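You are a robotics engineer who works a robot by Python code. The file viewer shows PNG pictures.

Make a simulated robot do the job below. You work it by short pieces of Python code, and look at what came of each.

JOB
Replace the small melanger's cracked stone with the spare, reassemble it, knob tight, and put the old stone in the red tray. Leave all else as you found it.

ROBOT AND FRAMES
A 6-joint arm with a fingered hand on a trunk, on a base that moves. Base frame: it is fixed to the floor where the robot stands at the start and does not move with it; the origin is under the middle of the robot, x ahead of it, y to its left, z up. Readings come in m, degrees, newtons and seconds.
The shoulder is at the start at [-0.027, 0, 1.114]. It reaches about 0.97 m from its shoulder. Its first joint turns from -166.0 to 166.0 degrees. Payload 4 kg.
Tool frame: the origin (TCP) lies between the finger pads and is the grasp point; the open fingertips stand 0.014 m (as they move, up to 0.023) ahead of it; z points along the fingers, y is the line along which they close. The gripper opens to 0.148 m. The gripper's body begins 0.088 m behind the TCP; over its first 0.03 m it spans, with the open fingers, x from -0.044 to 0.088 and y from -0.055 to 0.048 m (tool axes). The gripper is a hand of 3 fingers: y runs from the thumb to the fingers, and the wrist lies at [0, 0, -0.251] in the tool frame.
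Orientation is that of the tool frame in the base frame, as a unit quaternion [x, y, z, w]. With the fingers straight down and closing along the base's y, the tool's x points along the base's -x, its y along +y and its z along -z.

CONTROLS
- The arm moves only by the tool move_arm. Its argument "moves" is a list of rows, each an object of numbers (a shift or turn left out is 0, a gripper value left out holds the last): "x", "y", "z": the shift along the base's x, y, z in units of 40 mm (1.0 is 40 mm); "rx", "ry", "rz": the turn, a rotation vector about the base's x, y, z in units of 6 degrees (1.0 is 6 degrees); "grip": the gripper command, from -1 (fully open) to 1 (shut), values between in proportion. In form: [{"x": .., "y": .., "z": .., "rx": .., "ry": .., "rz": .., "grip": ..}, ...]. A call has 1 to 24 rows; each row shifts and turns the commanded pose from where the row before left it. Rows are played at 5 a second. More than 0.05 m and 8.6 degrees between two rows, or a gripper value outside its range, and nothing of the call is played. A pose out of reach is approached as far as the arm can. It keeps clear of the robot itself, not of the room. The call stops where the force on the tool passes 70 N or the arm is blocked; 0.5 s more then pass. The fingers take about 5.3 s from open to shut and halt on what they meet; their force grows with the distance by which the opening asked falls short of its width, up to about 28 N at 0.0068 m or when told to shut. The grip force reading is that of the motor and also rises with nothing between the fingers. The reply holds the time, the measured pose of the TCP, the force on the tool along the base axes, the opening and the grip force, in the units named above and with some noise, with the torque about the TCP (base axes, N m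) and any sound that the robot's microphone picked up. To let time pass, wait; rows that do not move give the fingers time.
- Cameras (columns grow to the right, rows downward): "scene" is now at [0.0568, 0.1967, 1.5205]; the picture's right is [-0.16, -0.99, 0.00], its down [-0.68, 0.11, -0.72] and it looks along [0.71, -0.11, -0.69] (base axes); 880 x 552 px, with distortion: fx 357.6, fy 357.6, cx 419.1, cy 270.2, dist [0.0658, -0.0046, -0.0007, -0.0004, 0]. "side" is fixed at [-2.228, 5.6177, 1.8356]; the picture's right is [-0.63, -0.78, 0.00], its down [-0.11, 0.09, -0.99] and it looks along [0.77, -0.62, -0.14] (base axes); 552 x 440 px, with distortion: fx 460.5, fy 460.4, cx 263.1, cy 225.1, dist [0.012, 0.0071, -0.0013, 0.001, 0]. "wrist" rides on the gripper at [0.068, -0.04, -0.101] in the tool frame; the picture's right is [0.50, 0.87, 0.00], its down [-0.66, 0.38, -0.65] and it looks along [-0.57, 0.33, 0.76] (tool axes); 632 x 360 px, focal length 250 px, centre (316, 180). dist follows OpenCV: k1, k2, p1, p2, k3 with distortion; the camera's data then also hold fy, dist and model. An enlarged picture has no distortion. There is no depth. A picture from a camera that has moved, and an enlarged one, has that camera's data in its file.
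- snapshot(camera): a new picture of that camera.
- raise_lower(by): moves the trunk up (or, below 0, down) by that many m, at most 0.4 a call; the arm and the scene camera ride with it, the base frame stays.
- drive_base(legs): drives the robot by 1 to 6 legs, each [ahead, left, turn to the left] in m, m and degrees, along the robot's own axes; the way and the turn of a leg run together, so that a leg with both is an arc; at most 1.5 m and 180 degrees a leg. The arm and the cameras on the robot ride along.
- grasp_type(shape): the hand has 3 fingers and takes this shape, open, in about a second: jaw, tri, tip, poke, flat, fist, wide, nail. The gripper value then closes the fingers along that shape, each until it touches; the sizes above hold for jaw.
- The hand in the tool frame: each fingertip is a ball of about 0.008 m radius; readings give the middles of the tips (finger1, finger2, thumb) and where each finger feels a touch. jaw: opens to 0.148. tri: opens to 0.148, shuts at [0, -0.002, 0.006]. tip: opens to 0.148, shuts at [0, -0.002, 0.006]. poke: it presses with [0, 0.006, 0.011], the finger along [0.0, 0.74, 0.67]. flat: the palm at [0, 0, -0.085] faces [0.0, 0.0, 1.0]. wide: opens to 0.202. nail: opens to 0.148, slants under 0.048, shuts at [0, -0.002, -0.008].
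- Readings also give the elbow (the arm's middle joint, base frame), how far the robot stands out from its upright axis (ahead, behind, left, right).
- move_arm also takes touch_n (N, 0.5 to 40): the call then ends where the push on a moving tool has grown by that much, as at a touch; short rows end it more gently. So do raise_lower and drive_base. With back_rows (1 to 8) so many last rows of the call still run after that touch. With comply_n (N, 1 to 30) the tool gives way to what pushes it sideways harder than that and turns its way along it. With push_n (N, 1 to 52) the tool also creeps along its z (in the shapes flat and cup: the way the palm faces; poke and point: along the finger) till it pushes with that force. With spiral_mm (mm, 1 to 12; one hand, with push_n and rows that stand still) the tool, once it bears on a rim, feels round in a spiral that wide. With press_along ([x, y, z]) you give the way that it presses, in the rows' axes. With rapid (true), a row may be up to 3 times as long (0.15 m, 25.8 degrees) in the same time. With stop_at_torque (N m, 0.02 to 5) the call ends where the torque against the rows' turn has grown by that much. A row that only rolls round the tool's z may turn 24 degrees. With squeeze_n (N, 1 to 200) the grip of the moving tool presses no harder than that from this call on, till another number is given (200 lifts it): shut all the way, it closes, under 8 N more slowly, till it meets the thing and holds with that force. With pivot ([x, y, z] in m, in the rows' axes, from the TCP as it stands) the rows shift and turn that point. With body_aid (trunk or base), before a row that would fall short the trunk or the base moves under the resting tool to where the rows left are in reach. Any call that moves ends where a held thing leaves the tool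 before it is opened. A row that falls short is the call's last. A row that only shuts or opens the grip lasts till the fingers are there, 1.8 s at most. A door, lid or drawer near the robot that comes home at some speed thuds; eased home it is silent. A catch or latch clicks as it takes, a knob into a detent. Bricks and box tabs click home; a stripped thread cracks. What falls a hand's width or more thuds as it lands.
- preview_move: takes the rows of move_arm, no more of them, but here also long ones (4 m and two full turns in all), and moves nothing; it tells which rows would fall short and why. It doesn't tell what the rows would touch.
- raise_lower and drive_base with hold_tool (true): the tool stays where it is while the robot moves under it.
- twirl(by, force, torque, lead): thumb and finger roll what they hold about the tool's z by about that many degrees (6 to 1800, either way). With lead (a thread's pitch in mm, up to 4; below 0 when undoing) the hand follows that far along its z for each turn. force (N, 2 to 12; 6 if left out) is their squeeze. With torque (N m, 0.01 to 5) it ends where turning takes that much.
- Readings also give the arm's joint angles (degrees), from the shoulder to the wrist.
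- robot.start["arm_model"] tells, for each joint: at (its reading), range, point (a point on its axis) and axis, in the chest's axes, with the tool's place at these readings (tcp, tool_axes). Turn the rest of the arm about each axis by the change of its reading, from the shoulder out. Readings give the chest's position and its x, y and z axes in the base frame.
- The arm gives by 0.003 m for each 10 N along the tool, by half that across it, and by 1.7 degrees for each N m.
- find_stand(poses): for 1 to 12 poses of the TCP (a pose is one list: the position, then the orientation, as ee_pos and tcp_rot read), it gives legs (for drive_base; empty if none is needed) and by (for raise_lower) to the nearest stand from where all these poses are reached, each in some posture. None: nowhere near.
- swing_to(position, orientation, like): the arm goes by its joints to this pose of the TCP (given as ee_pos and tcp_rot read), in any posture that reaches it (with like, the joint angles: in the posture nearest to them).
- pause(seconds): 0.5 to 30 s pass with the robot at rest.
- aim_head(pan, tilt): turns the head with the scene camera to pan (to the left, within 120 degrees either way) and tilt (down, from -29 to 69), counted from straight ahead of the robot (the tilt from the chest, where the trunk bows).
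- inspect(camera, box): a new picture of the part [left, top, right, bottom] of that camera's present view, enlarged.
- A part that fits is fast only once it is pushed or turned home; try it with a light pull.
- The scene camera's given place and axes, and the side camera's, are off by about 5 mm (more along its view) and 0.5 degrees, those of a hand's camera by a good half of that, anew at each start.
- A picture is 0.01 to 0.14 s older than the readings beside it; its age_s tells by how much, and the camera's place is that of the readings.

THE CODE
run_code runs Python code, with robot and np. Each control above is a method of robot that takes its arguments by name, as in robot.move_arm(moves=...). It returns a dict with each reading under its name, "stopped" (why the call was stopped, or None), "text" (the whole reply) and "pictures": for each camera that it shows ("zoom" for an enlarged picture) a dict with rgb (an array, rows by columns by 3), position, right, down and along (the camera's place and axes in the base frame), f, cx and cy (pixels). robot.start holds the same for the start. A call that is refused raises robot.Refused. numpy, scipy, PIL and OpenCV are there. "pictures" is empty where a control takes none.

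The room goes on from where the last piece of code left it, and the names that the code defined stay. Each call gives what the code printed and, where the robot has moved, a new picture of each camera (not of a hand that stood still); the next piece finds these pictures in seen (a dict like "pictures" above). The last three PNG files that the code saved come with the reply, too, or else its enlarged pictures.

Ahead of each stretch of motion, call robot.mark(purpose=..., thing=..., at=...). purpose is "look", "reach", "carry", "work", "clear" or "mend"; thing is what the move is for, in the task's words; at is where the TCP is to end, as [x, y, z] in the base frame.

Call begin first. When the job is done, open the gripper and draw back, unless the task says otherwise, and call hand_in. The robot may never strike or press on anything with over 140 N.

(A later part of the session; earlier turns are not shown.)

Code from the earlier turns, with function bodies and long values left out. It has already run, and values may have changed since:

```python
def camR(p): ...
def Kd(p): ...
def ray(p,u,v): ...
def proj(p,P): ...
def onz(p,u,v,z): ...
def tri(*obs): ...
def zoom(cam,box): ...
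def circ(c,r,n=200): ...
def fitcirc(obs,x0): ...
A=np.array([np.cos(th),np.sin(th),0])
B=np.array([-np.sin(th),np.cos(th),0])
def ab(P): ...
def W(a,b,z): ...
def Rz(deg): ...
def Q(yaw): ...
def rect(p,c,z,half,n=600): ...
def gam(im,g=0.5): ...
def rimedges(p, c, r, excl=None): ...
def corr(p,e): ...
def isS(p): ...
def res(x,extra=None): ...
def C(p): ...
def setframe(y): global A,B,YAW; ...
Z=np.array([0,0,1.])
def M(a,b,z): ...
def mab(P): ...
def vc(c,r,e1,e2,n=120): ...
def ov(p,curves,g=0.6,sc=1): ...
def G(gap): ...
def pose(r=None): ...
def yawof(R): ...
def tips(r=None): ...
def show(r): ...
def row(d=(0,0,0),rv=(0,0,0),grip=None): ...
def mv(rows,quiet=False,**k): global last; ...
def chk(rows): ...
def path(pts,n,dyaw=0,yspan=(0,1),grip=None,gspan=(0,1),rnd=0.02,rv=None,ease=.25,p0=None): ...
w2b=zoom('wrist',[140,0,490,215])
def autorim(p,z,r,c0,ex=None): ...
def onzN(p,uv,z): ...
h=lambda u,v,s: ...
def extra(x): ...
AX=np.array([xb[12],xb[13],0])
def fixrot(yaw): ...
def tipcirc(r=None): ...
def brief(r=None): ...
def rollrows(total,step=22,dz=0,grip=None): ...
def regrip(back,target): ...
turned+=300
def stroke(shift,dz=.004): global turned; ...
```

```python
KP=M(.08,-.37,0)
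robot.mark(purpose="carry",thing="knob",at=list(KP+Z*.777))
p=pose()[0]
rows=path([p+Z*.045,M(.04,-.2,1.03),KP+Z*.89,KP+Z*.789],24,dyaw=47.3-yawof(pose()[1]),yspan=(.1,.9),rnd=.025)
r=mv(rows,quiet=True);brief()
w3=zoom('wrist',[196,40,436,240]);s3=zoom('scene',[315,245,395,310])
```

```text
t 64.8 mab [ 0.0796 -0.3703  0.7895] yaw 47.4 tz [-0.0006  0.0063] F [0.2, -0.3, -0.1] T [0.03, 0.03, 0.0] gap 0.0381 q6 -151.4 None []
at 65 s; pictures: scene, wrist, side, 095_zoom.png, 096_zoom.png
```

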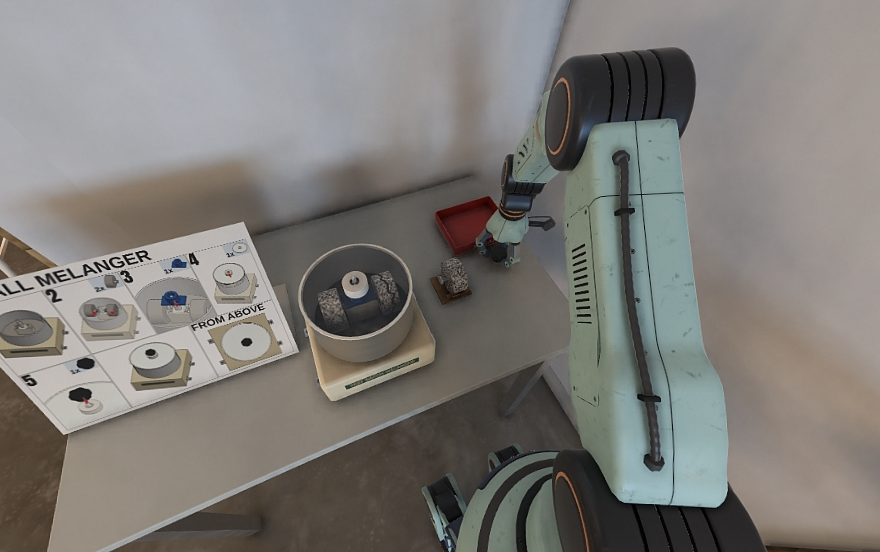

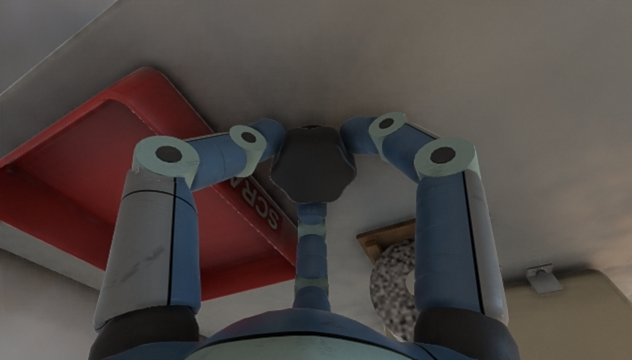

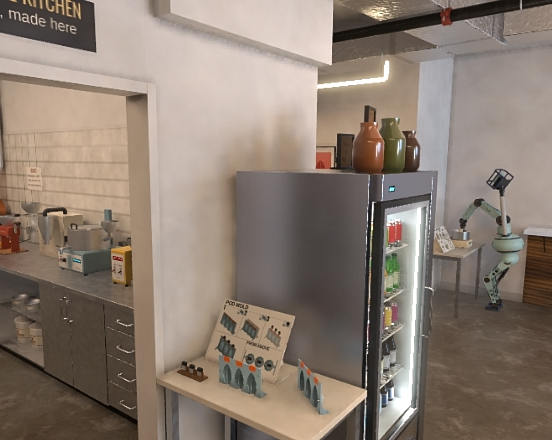

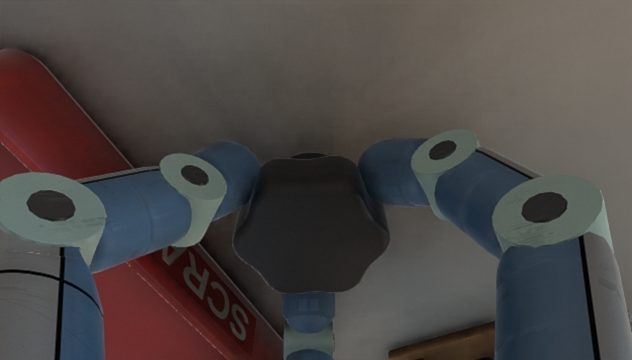

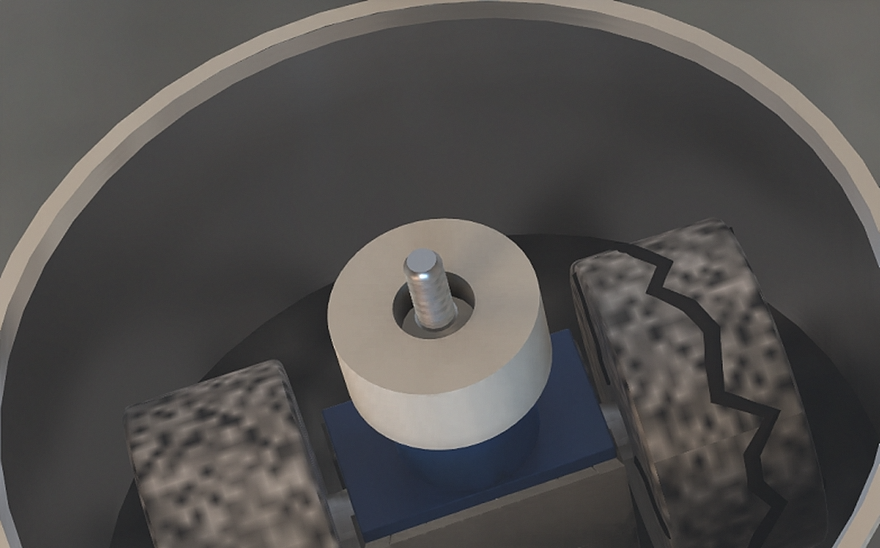

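```python
r=mv([row((0,0,-.003))]*2+[row((0,0,-.0015))]*10,quiet=True,touch_n=2.5);brief();print(r['text'][-400:])
```

```text
t 66.8 mab [ 0.0793 -0.3721  0.7783] yaw 47.4 tz [0.0021 0.0053] F [0.2, 0.1, 0.7] T [0.03, 0.02, 0.02] gap 0.0385 q6 -151.7 stopped in row 7: the force on the tool changed by as much as was asked; the commanded pose now lies on the row's line, as far along as the tool got []
053]
robot x, y, heading: [0.3334, -0.1291, 14.0]
stands out: [0.541, 0.285, 0.353, 0.317]
chest position: [0.2744, -0.1429, 1.1177]
chest axes: [[0.9618, 0.2336, -0.1427], [-0.236, 0.9717, 0.0], [0.1386, 0.0337, 0.9898]]
head pan, tilt: [-22.0, 55.0]
stopped in row 7: the force on the tool changed by as much as was asked; the commanded pose now lies on the row's line, as far along as the tool got
at 67 s; pictures: scene, wrist, side
```

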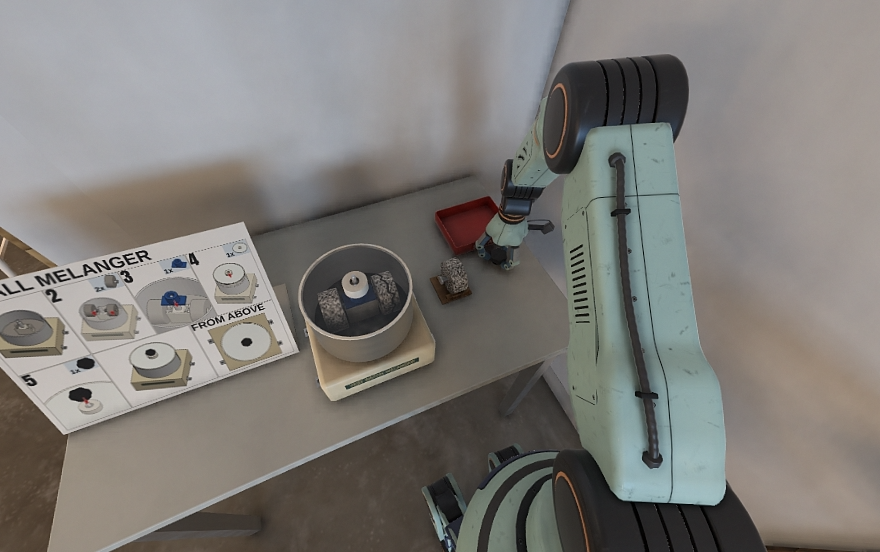

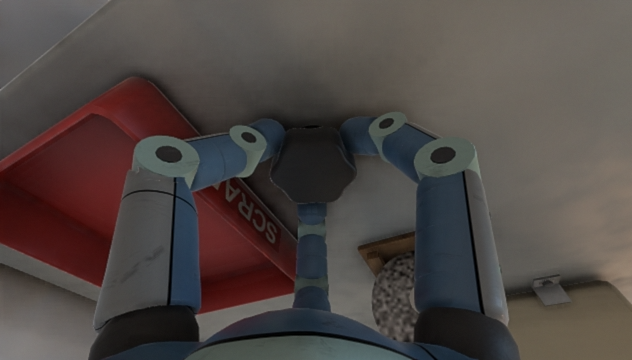

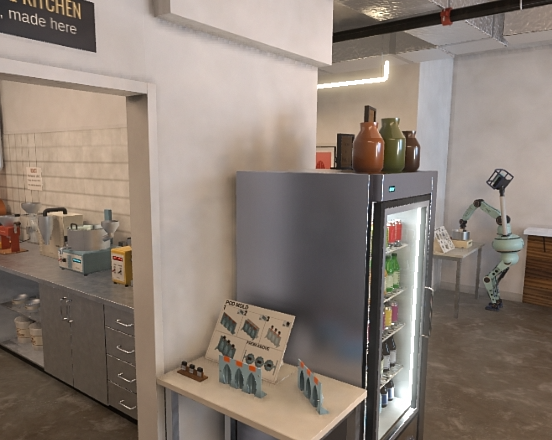

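```python
KNOB=pose();KNOBtips=tipcirc();print(KNOBtips)
AXT=M(.001,.0003,0)   # axis as felt by the hand
robot.mark(purpose="clear",thing="knob",at=list(KNOB[0]+Z*.1))
r=mv([row(grip=G(.062))],quiet=True);brief()
robot.mark(purpose="reach",thing="lid",at=list(AXT+Z*.974))
p=pose()[0]
rows=path([p+Z*.11,M(.04,-.2,1.03),AXT+Z*1.04,AXT+Z*.985],22,rv=fixrot(43.3),yspan=(.15,.85),rnd=.025)
r=mv(rows,quiet=True);brief()
w4=zoom('wrist',[196,40,436,240]);s4=zoom('scene',[420,225,530,310])
```

```text
(array([ 0.8481, -0.2253,  0.026 ]), array([0.7726, 0.774 , 0.7737]))
t 67.9 mab [ 0.0793 -0.3721  0.7781] yaw 47.4 tz [0.0021 0.0053] F [0.29, 0.13, 0.58] T [-0.01, -0.01, 0.0] gap 0.0643 q6 -151.6 None []
t 72.8 mab [0.0019 0.0011 0.984 ] yaw 43.2 tz [ 0.0045 -0.0004] F [-0.2, -0.8, 0.0] T [0.01, 0.0, -0.02] gap 0.0643 q6 -96.0 None []
at 73 s; pictures: scene, wrist, side, 102_zoom.png, 103_zoom.png
```

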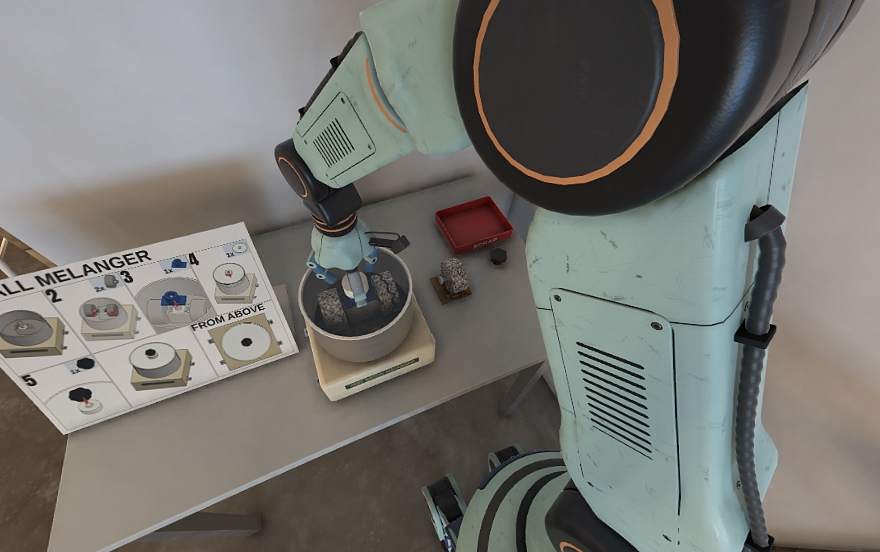

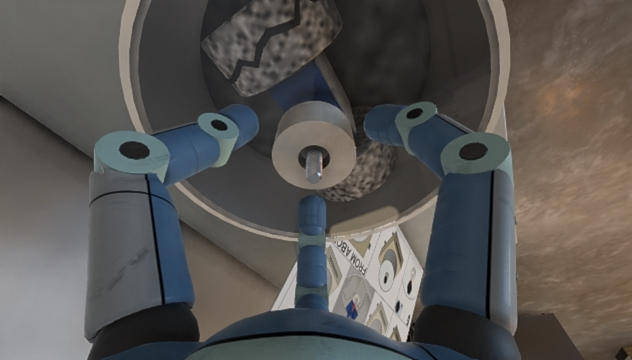

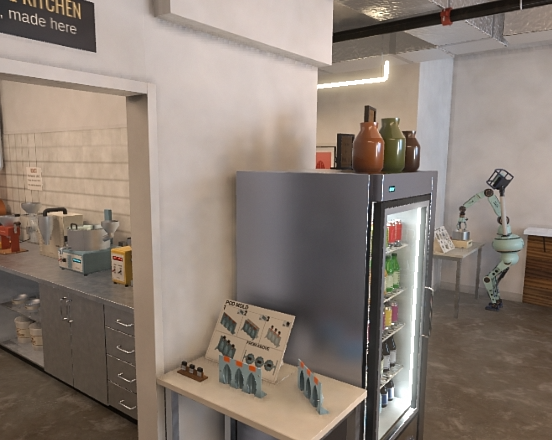

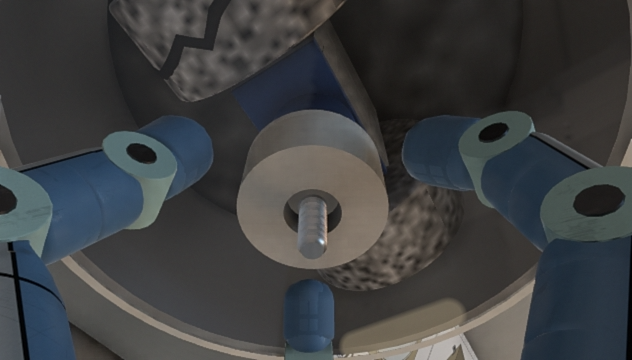

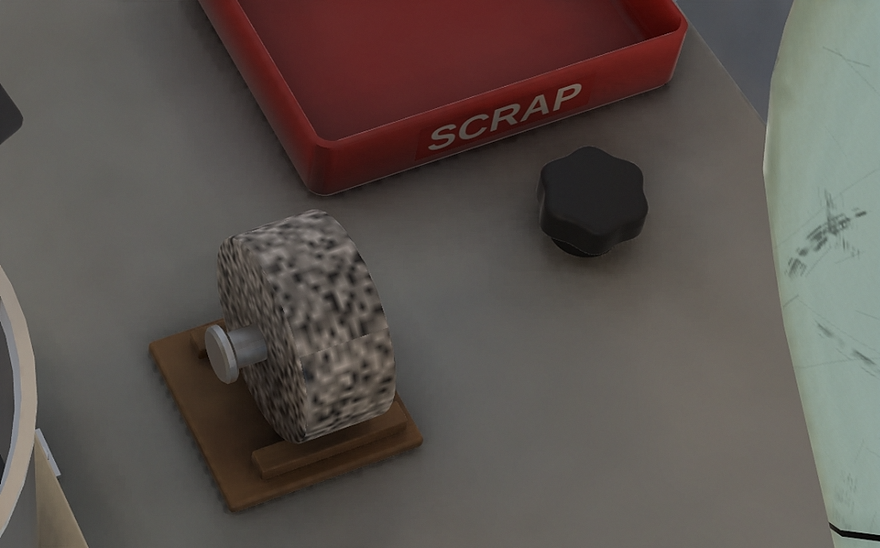

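```python
r=mv([row((0,0,-.004),grip=G(.058)),row((0,0,-.004),grip=G(.055)),row((0,0,-.003)),row(grip=1),row(),row()],quiet=True);brief();print(tipcirc(),r['fingertips'],r.get('touch'))
LID0=pose();LIDr=r;w5=zoom('wrist',[236,100,396,230]);w5b=zoom('wrist',[90,0,540,280])
```

```text
t 74.4 mab [0.001  0.0023 0.9753] yaw 43.2 tz [ 0.0052 -0.0022] F [-0.69, 0.22, 9.36] T [-0.09, 0.06, 0.0] gap 0.0463 q6 -95.8 None []
(array([0.6859, 0.118 , 0.0262]), array([0.9715, 0.9733, 0.9716])) [[0.0228, 0.0136, 0.0037], [-0.0222, 0.0121, 0.002], [0.0003, -0.0266, 0.0038]] [[0.0197, 0.0106, 0.0046], [-0.0175, 0.0113, 0.0046], [0.0012, -0.0238, 0.005]]
at 74 s; pictures: scene, wrist, side, 106_zoom.png, 107_zoom.png
```

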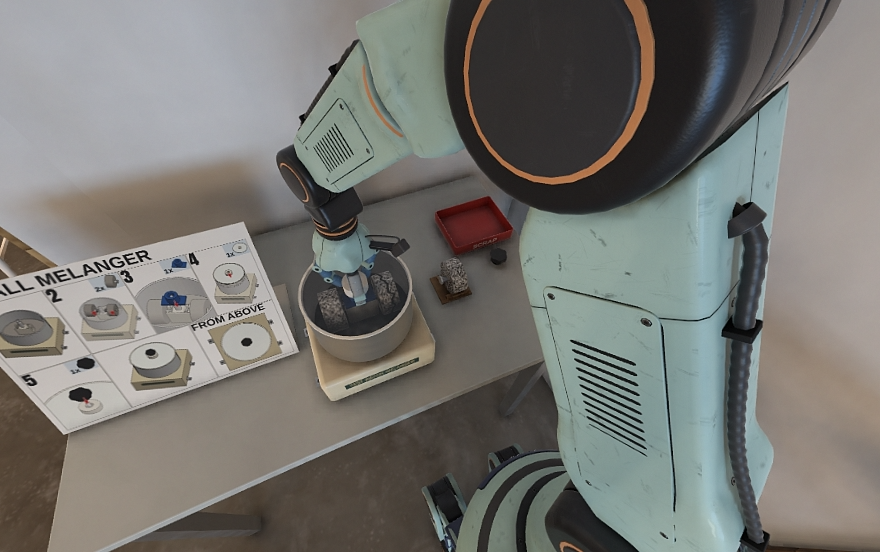

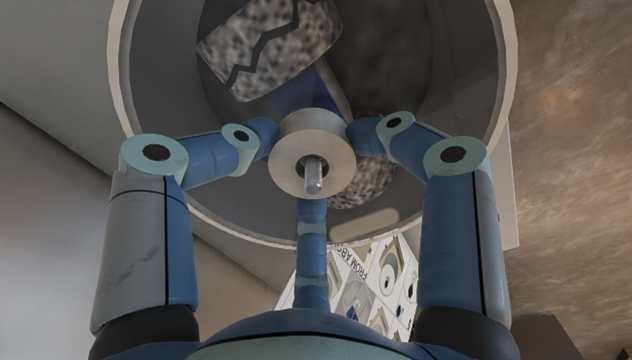

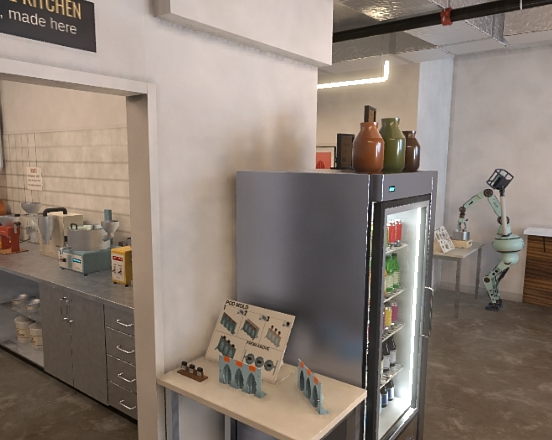

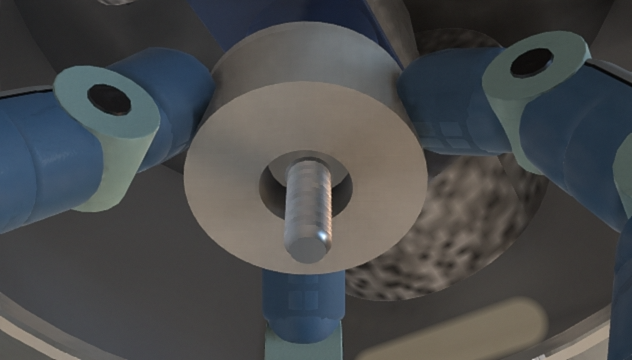

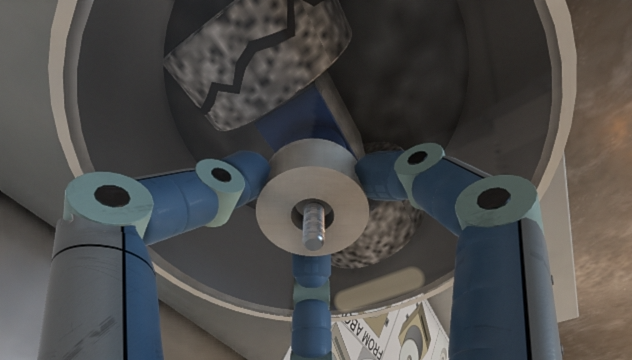

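```python
LP=M(-.078,-.355,0)
robot.mark(purpose="carry",thing="lid",at=list(LP+Z*.78))
r=mv([row((0,0,.003))]+[row((0,0,.005))]*3,quiet=True);brief()
if abs(r['force'][2])<8 and not r['stopped']:
    r=mv([row((0,0,d)) for d in (.006,.01,.012,.012,.006)]+[row(),row()],quiet=True);brief()
print(r['fingertips'],r.get('touch'))
w6=zoom('wrist',[236,100,396,230]);s6=zoom('scene',[280,200,430,345]);LIDup=pose()
```

```text
t 75.5 mab [0.0031 0.0005 0.9907] yaw 43.2 tz [0.0063 0.0003] F [-0.3, -0.6, -1.5] T [-0.04, -0.02, 0.03] gap 0.0463 q6 -96.0 None []
t 77.0 mab [0.0022 0.0013 1.0377] yaw 43.2 tz [ 0.0045 -0.0004] F [-0.75, -0.35, -1.09] T [0.0, -0.01, -0.03] gap 0.0458 q6 -96.3 None []
[[0.0249, 0.0131, 0.0032], [-0.0192, 0.013, 0.0029], [0.0003, -0.0266, 0.0038]] [[0.021, 0.0101, 0.0043], [-0.0167, 0.0104, 0.004], [0.001, -0.0232, 0.0039]]
at 77 s; pictures: scene, wrist, side, 111_zoom.png, 112_zoom.png
```

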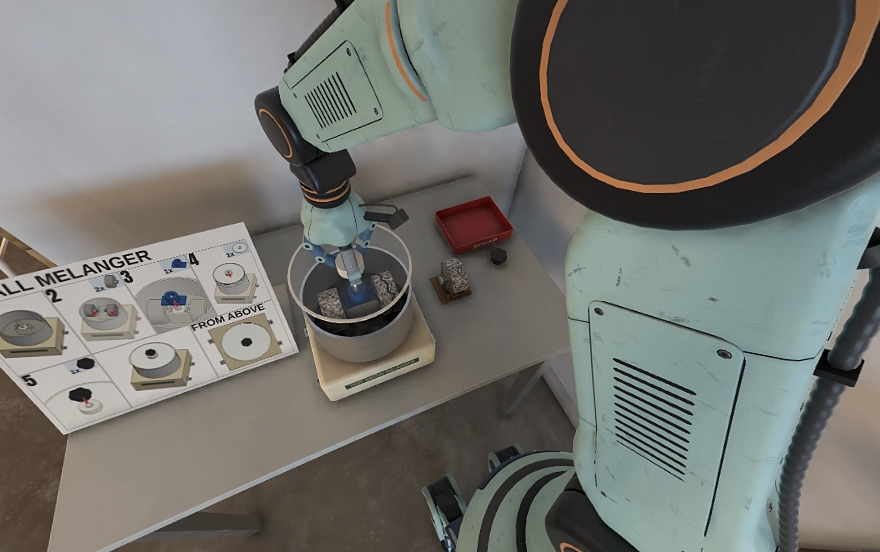

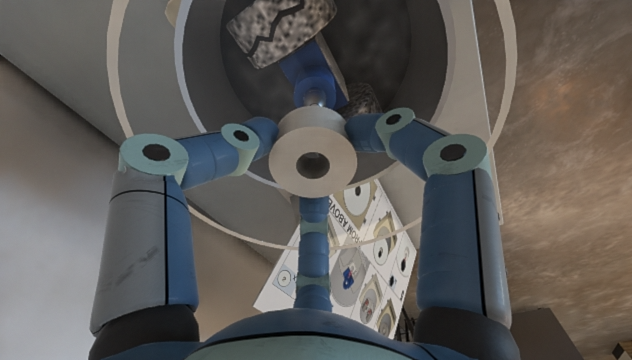

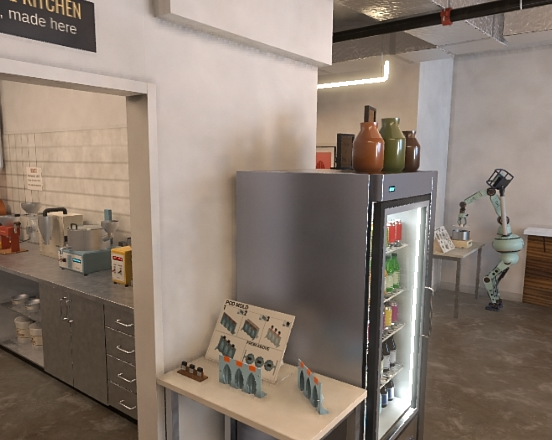

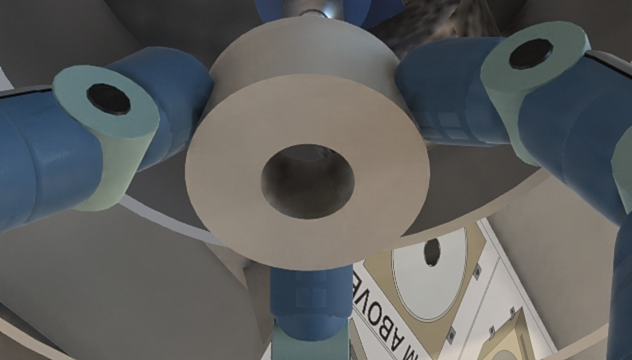

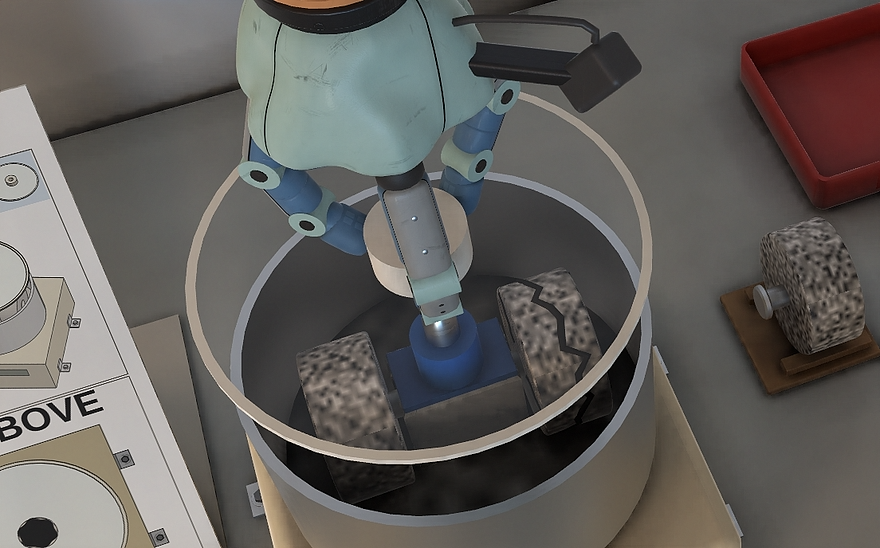

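```python
rows=path([M(-.055,-.25,1.04),LP+Z*.92,LP+Z*.789],22,rnd=.04)
r=mv(rows,quiet=True);brief()
if not r['stopped']:
    r=mv([row((0,0,-.003))]*2+[row((0,0,-.0015))]*12,quiet=True,touch_n=2.5);brief()
LID=pose();print(tipcirc())
w7=zoom('wrist',[236,100,396,230]);s7=zoom('scene',[310,250,405,330])
```

```text
t 81.8 mab [-0.0778 -0.3536  0.7892] yaw 43.2 tz [ 0.0033 -0.003 ] F [0.0, 0.0, -1.3] T [0.0, 0.01, 0.04] gap 0.0455 q6 -163.0 None []
t 84.0 mab [-0.0778 -0.3548  0.7768] yaw 43.2 tz [ 0.0033 -0.003 ] F [0.6, 0.5, 0.2] T [0.02, 0.0, 0.0] gap 0.0452 q6 -164.5 stopped in row 9: the force on the tool changed by as much as was asked; the commanded pose now lies on the row's line, as far along as the tool got []
(array([ 0.692 , -0.2492,  0.0266]), array([0.773 , 0.7726, 0.773 ]))
at 84 s; pictures: scene, wrist, side, 116_zoom.png, 117_zoom.png
```

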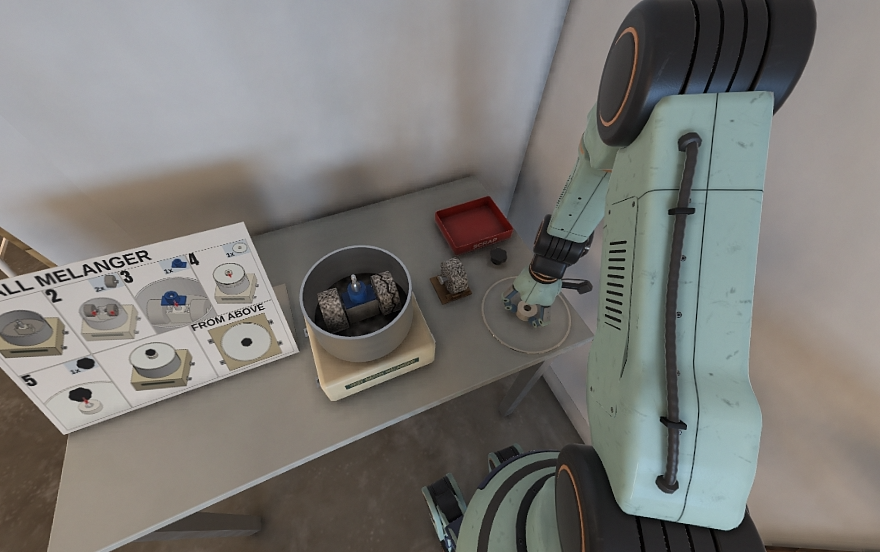

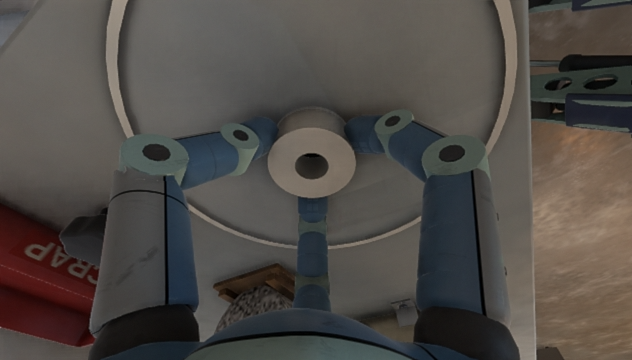

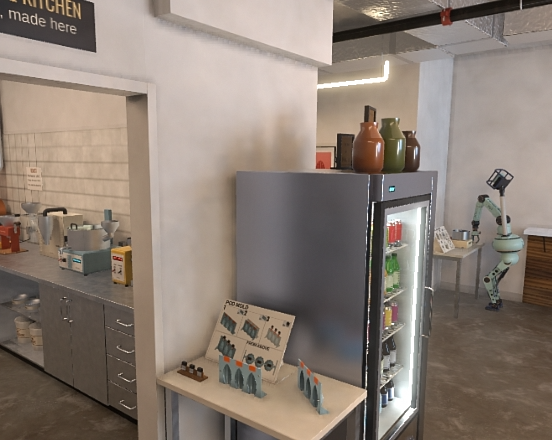

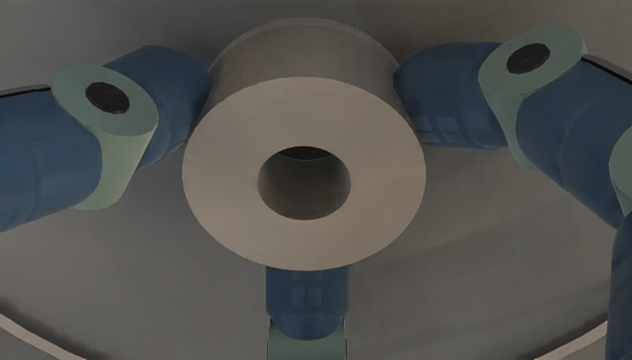

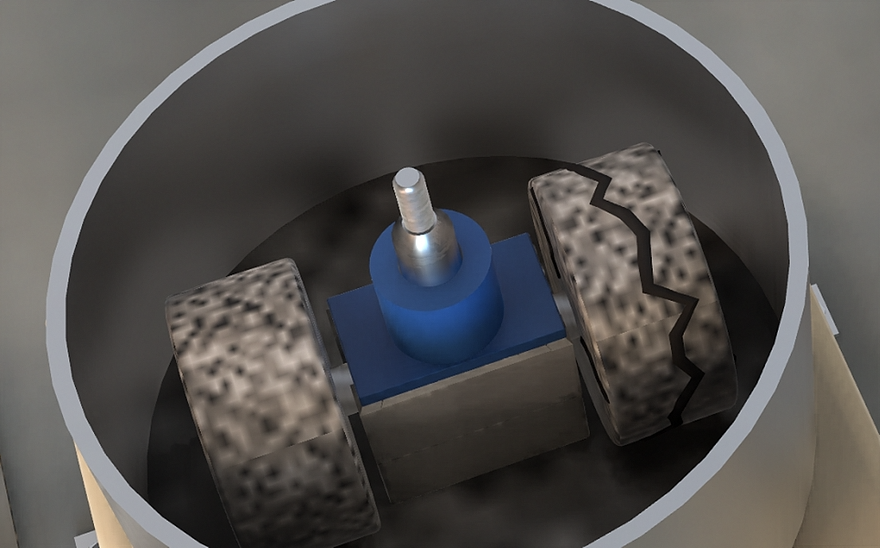

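```python
def box(c,ha,hb,z,a=None,b=None):
    a=A if a is None else a;b=B if b is None else b
    return np.array([np.r_[c[:2],z]+a*ha*i+b*hb*j for i,j in[(1,1),(1,-1),(-1,-1),(-1,1),(1,1)]])
cur=[circ(M(0,0,.951),.0155),circ(M(0,0,.927),.0155),box(AX,.017,.0285,.927),circ(M(0,0,.952),.0955),circ(M(0,0,.952),.1),circ(M(0,0,.868),.0955),circ(M(0,0,.991),.003),circ(M(0,0,.951),.0075)]
for b in(-.0335,-.069,.0335,.069):cur.append(vc(M(0,b,.9065),.0385,A,Z))
ov(s7,cur,sc=1.6).save('a.png');ov(w5b,cur,sc=2).save('b.png');ov(w2b,cur,sc=2).save('c.png')
```

```text
at 84 s; pictures: a.png, b.png, c.png
```

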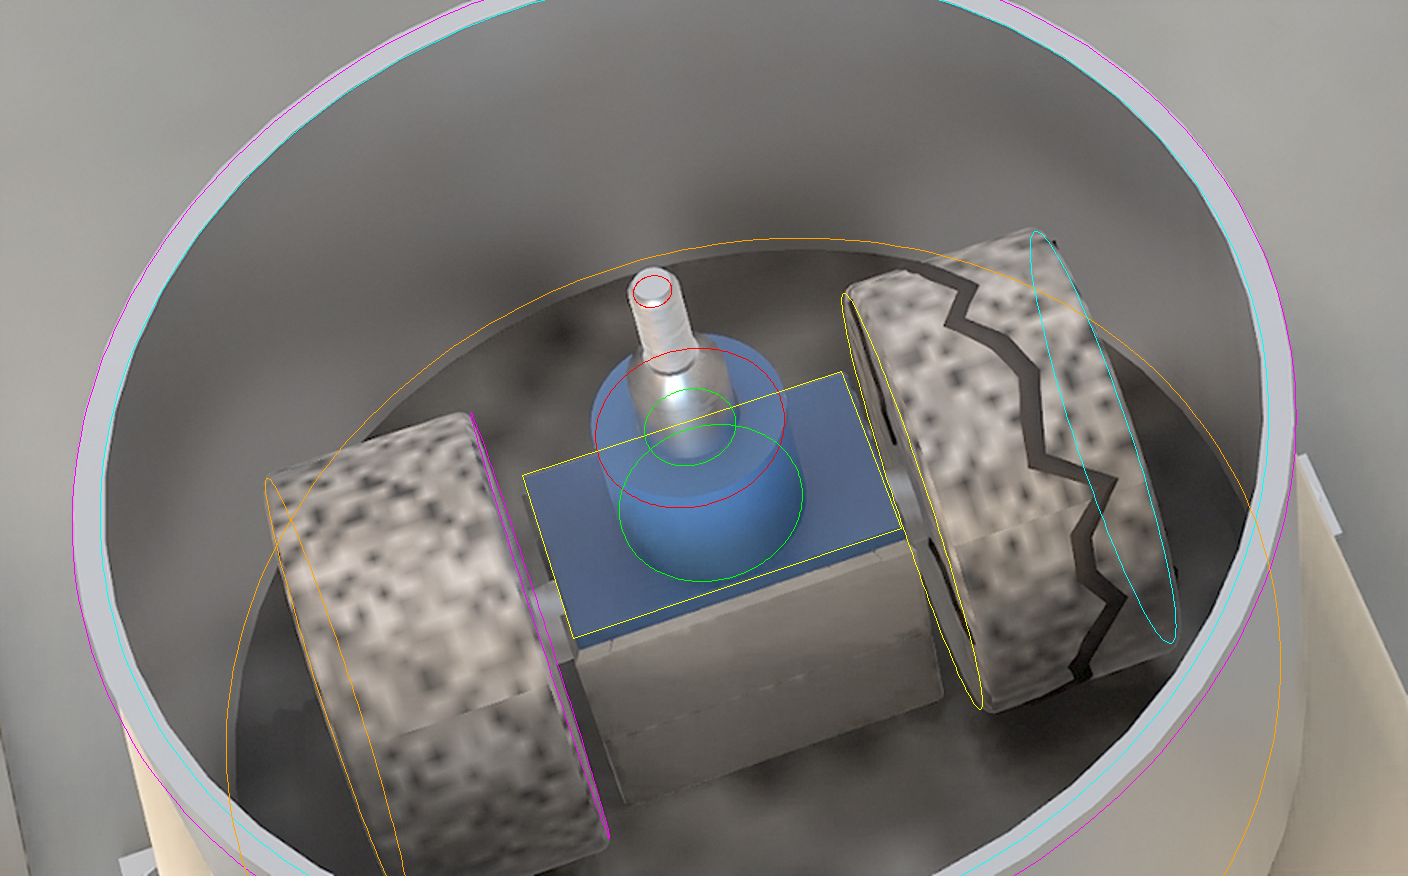

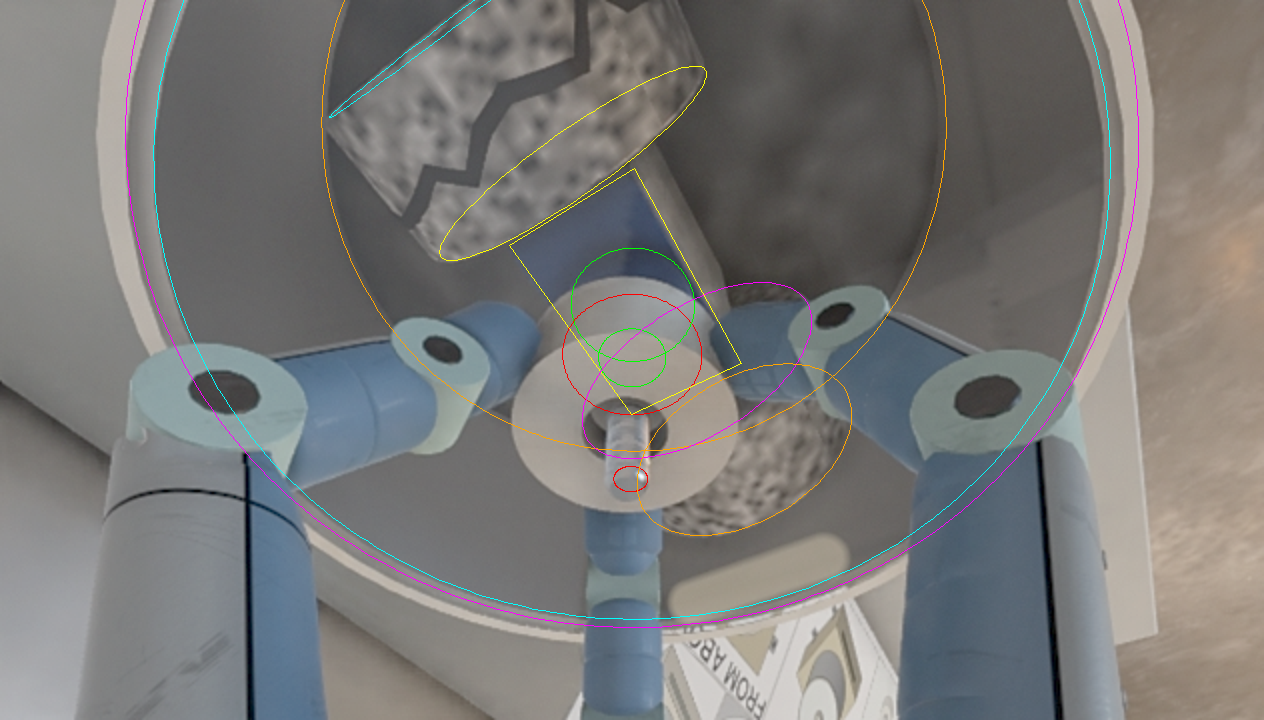

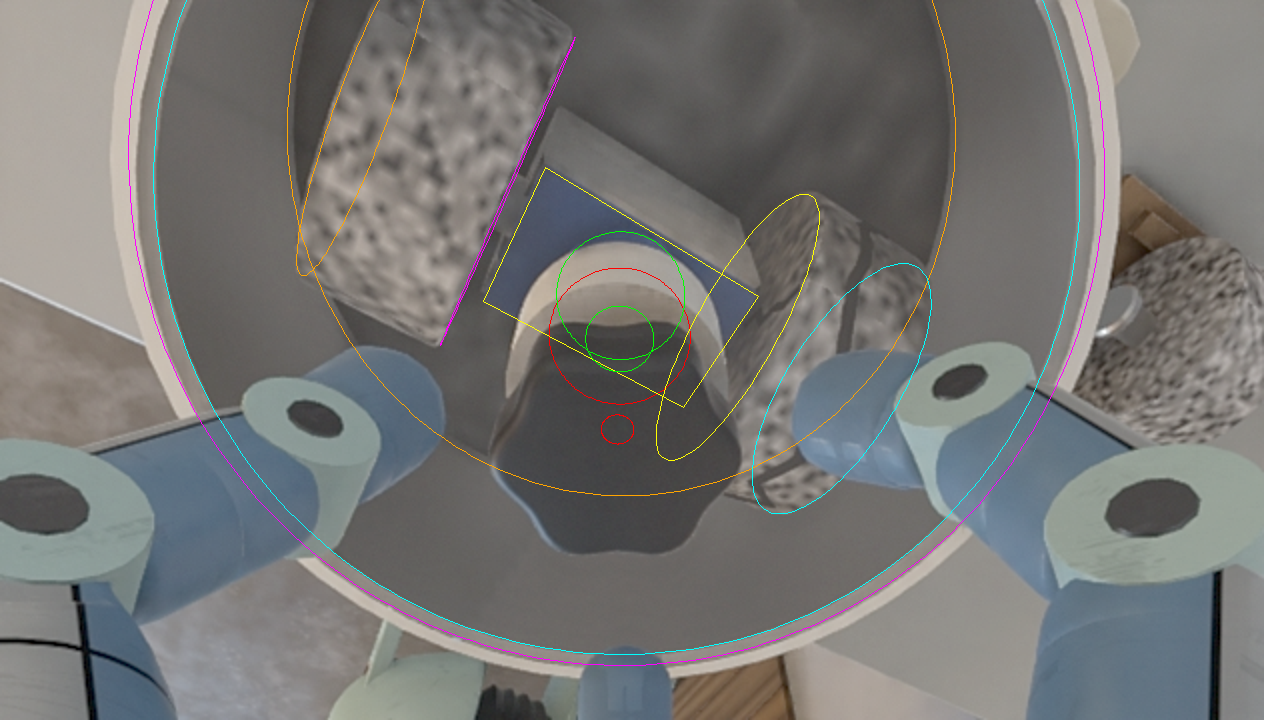

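```python
robot.mark(purpose="clear",thing="lid",at=list(LID[0]+Z*.1))
r=mv([row(grip=G(.062))],quiet=True);brief()
w8=zoom('wrist',[236,100,396,230])
robot.mark(purpose="reach",thing="blue retainer",at=list(AXT+Z*.953))
p=pose()[0]
rows=path([p+Z*.12,M(-.04,-.2,1.03),AXT+Z*1.04,AXT+Z*.975],23,rv=fixrot(-76.7),yspan=(.08,.95),rnd=.025,grip=(G(.062),G(.044)),gspan=(.3,.8))
print(max(np.linalg.norm([q.get(k,0) for k in('rx','ry','rz')]) for q in rows)*6)
r=mv(rows,quiet=True);brief()
w9=zoom('wrist',[196,40,436,240])
cur=[circ(M(0,0,.954),.016),circ(M(0,0,.927),.016),box(AX,.017,.0285,.927),circ(M(0,0,.992),.003)]
ov(w9,cur,sc=2).save('a.png')
```

```text
t 85.3 mab [-0.0778 -0.3553  0.778 ] yaw 43.3 tz [ 0.0033 -0.003 ] F [0.14, -0.29, 2.52] T [0.09, 0.09, -0.03] gap 0.0642 q6 -164.4 None []
7.438133218181136
t 90.3 mab [-0.0006  0.0013  0.9711] yaw -76.6 tz [0.0037 0.0047] F [-0.3, 0.5, 0.2] T [-0.03, 0.03, 0.01] gap 0.0443 q6 23.7 None []
at 90 s; pictures: scene, wrist, side, a.png
```

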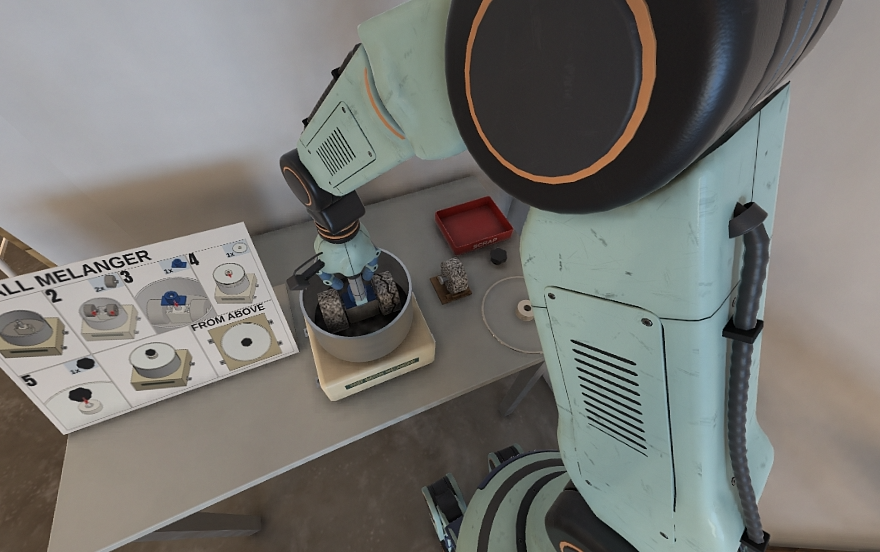

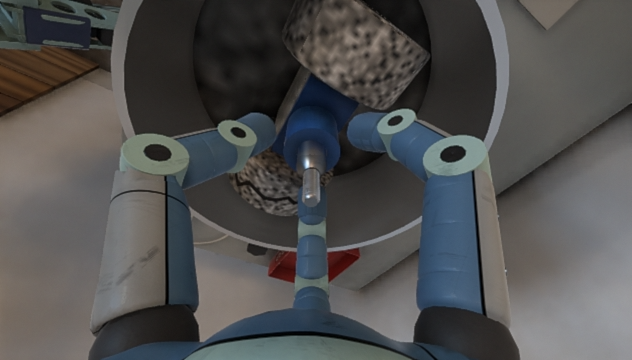

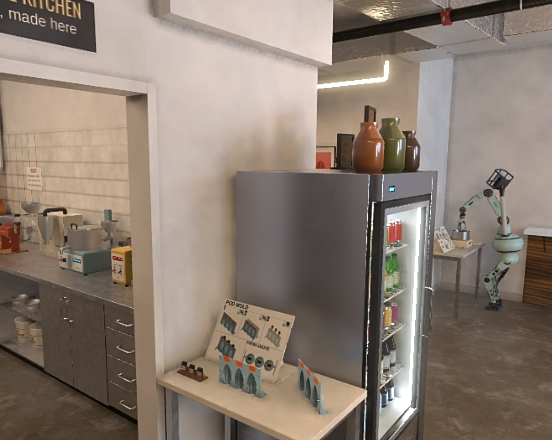

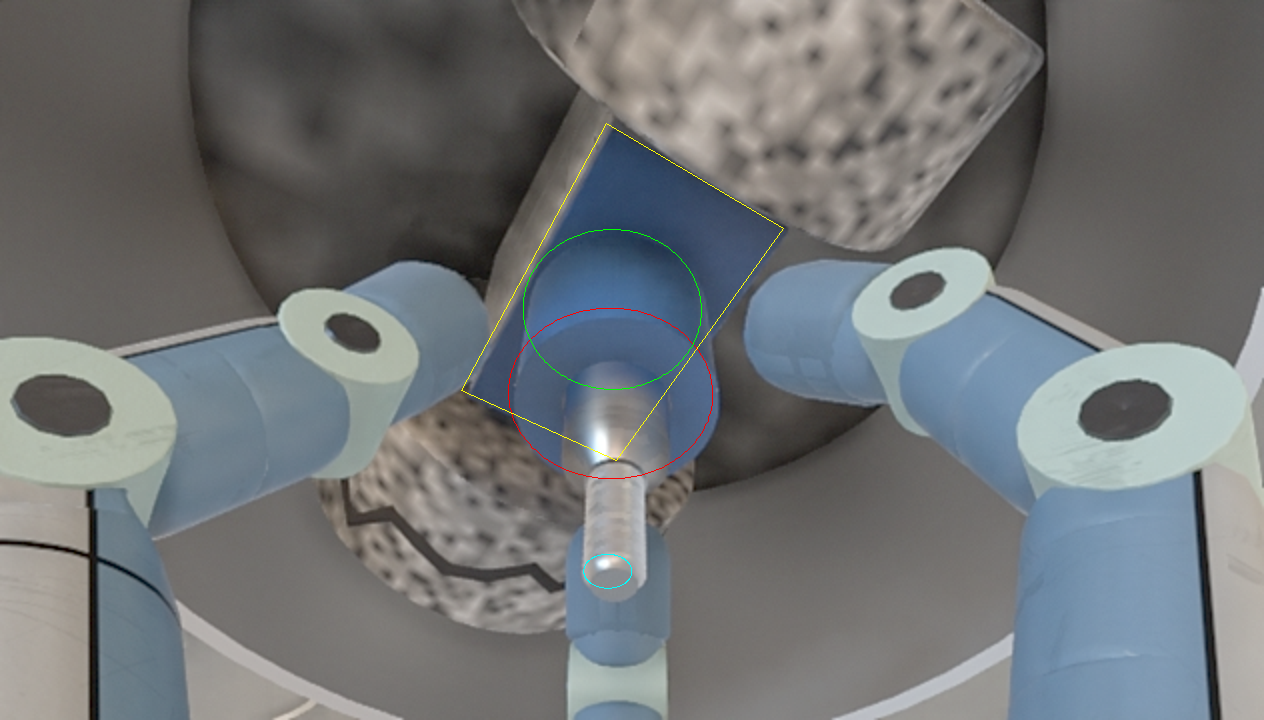

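```python
rows=path([M(.0005,.0005,.9545)],4,grip=(G(.044),G(.040)))
r=mv(rows,quiet=True,touch_n=4);brief()
if not r['stopped']:
    r=mv([row(grip=1),row(),row()],quiet=True,squeeze_n=14);brief();print(tipcirc(),r['fingertips'],r.get('touch'),r['grasp_force'])
RET0=pose();w10=zoom('wrist',[226,70,406,240])
```

```text
t 91.5 mab [ 0.0025 -0.0002  0.9566] yaw -76.6 tz [0.0037 0.0047] F [0.4, 0.1, 0.0] T [0.02, 0.01, 0.02] gap 0.0397 q6 23.4 None []
t 92.9 mab [ 0.0021 -0.0003  0.9565] yaw -76.6 tz [0.0037 0.0047] F [-0.54, -0.61, 0.2] T [0.02, 0.0, 0.03] gap 0.0278 q6 23.5 None []
(array([0.687 , 0.1183, 0.0211]), array([0.9509, 0.9513, 0.9504])) [[0.0192, 0.0117, 0.0057], [-0.0169, 0.009, 0.0052], [-0.0008, -0.0213, 0.006]] [[0.0143, 0.0067, 0.005], [-0.0128, 0.0081, 0.0048], [0.0003, -0.0161, 0.0064]] 14.0
at 93 s; pictures: scene, wrist, side, 126_zoom.png
```

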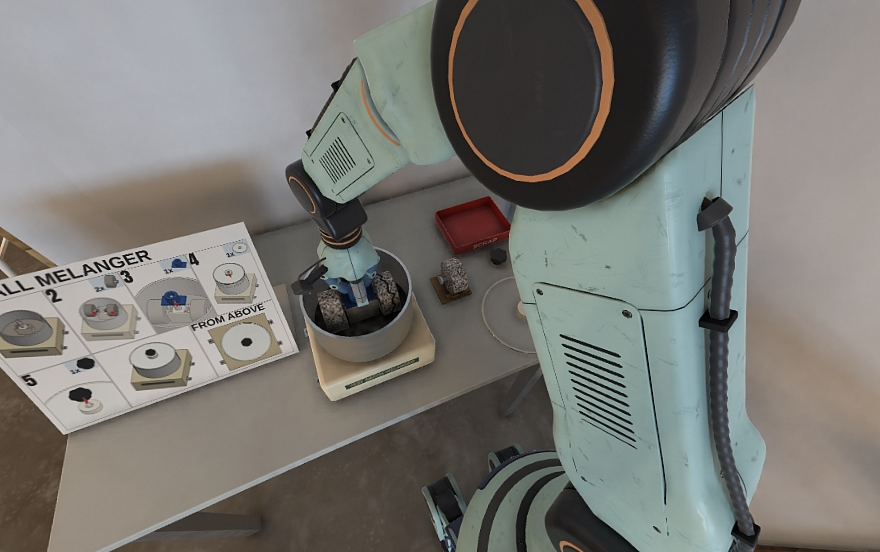

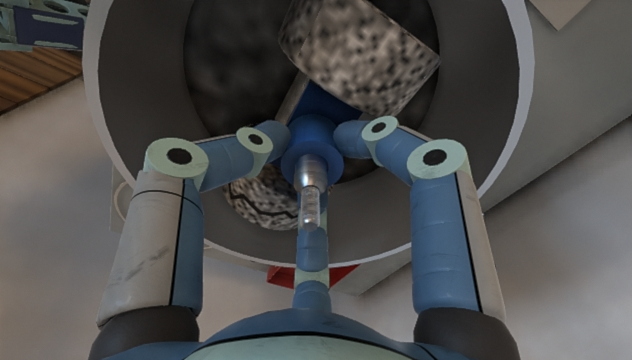

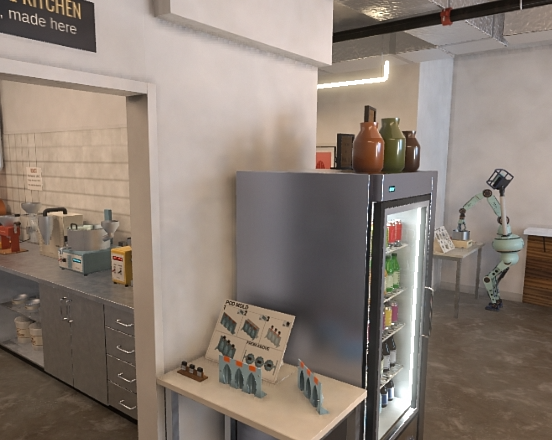

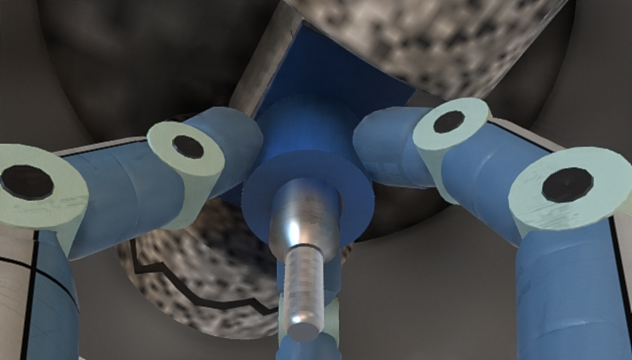

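```python
RP=M(-.11,-.205,0)
robot.mark(purpose="carry",thing="blue retainer",at=list(RP+Z*.787))
r=mv([row((0,0,.003))]+[row((0,0,.005))]*3,quiet=True);brief()
if abs(r['force'][2])<5 and not r['stopped']:
    r=mv([row((0,0,d)) for d in (.006,.01,.012,.012,.012,.012,.006)],quiet=True);brief()
print(r['fingertips'],r.get('touch'))
w11=zoom('wrist',[226,70,406,240]);s11=zoom('scene',[310,240,405,330]);RETup=pose()
```

```text
t 94.0 mab [ 0.0014 -0.0002  0.9747] yaw -76.6 tz [0.0037 0.0047] F [-1.0, -0.9, -0.9] T [0.03, -0.03, 0.0] gap 0.0277 q6 23.4 None []
t 95.7 mab [ 0.0016 -0.0002  1.0442] yaw -76.6 tz [0.005  0.0063] F [0.6, 0.4, -0.2] T [0.0, 0.06, 0.02] gap 0.0277 q6 23.0 None []
[[0.0192, 0.0117, 0.0057], [-0.0179, 0.01, 0.0047], [-0.0008, -0.0213, 0.006]] [[0.0146, 0.0072, 0.0052], [-0.0131, 0.0075, 0.0051], [-0.0006, -0.0162, 0.0059]]
at 96 s; pictures: scene, wrist, side, 130_zoom.png, 131_zoom.png
```

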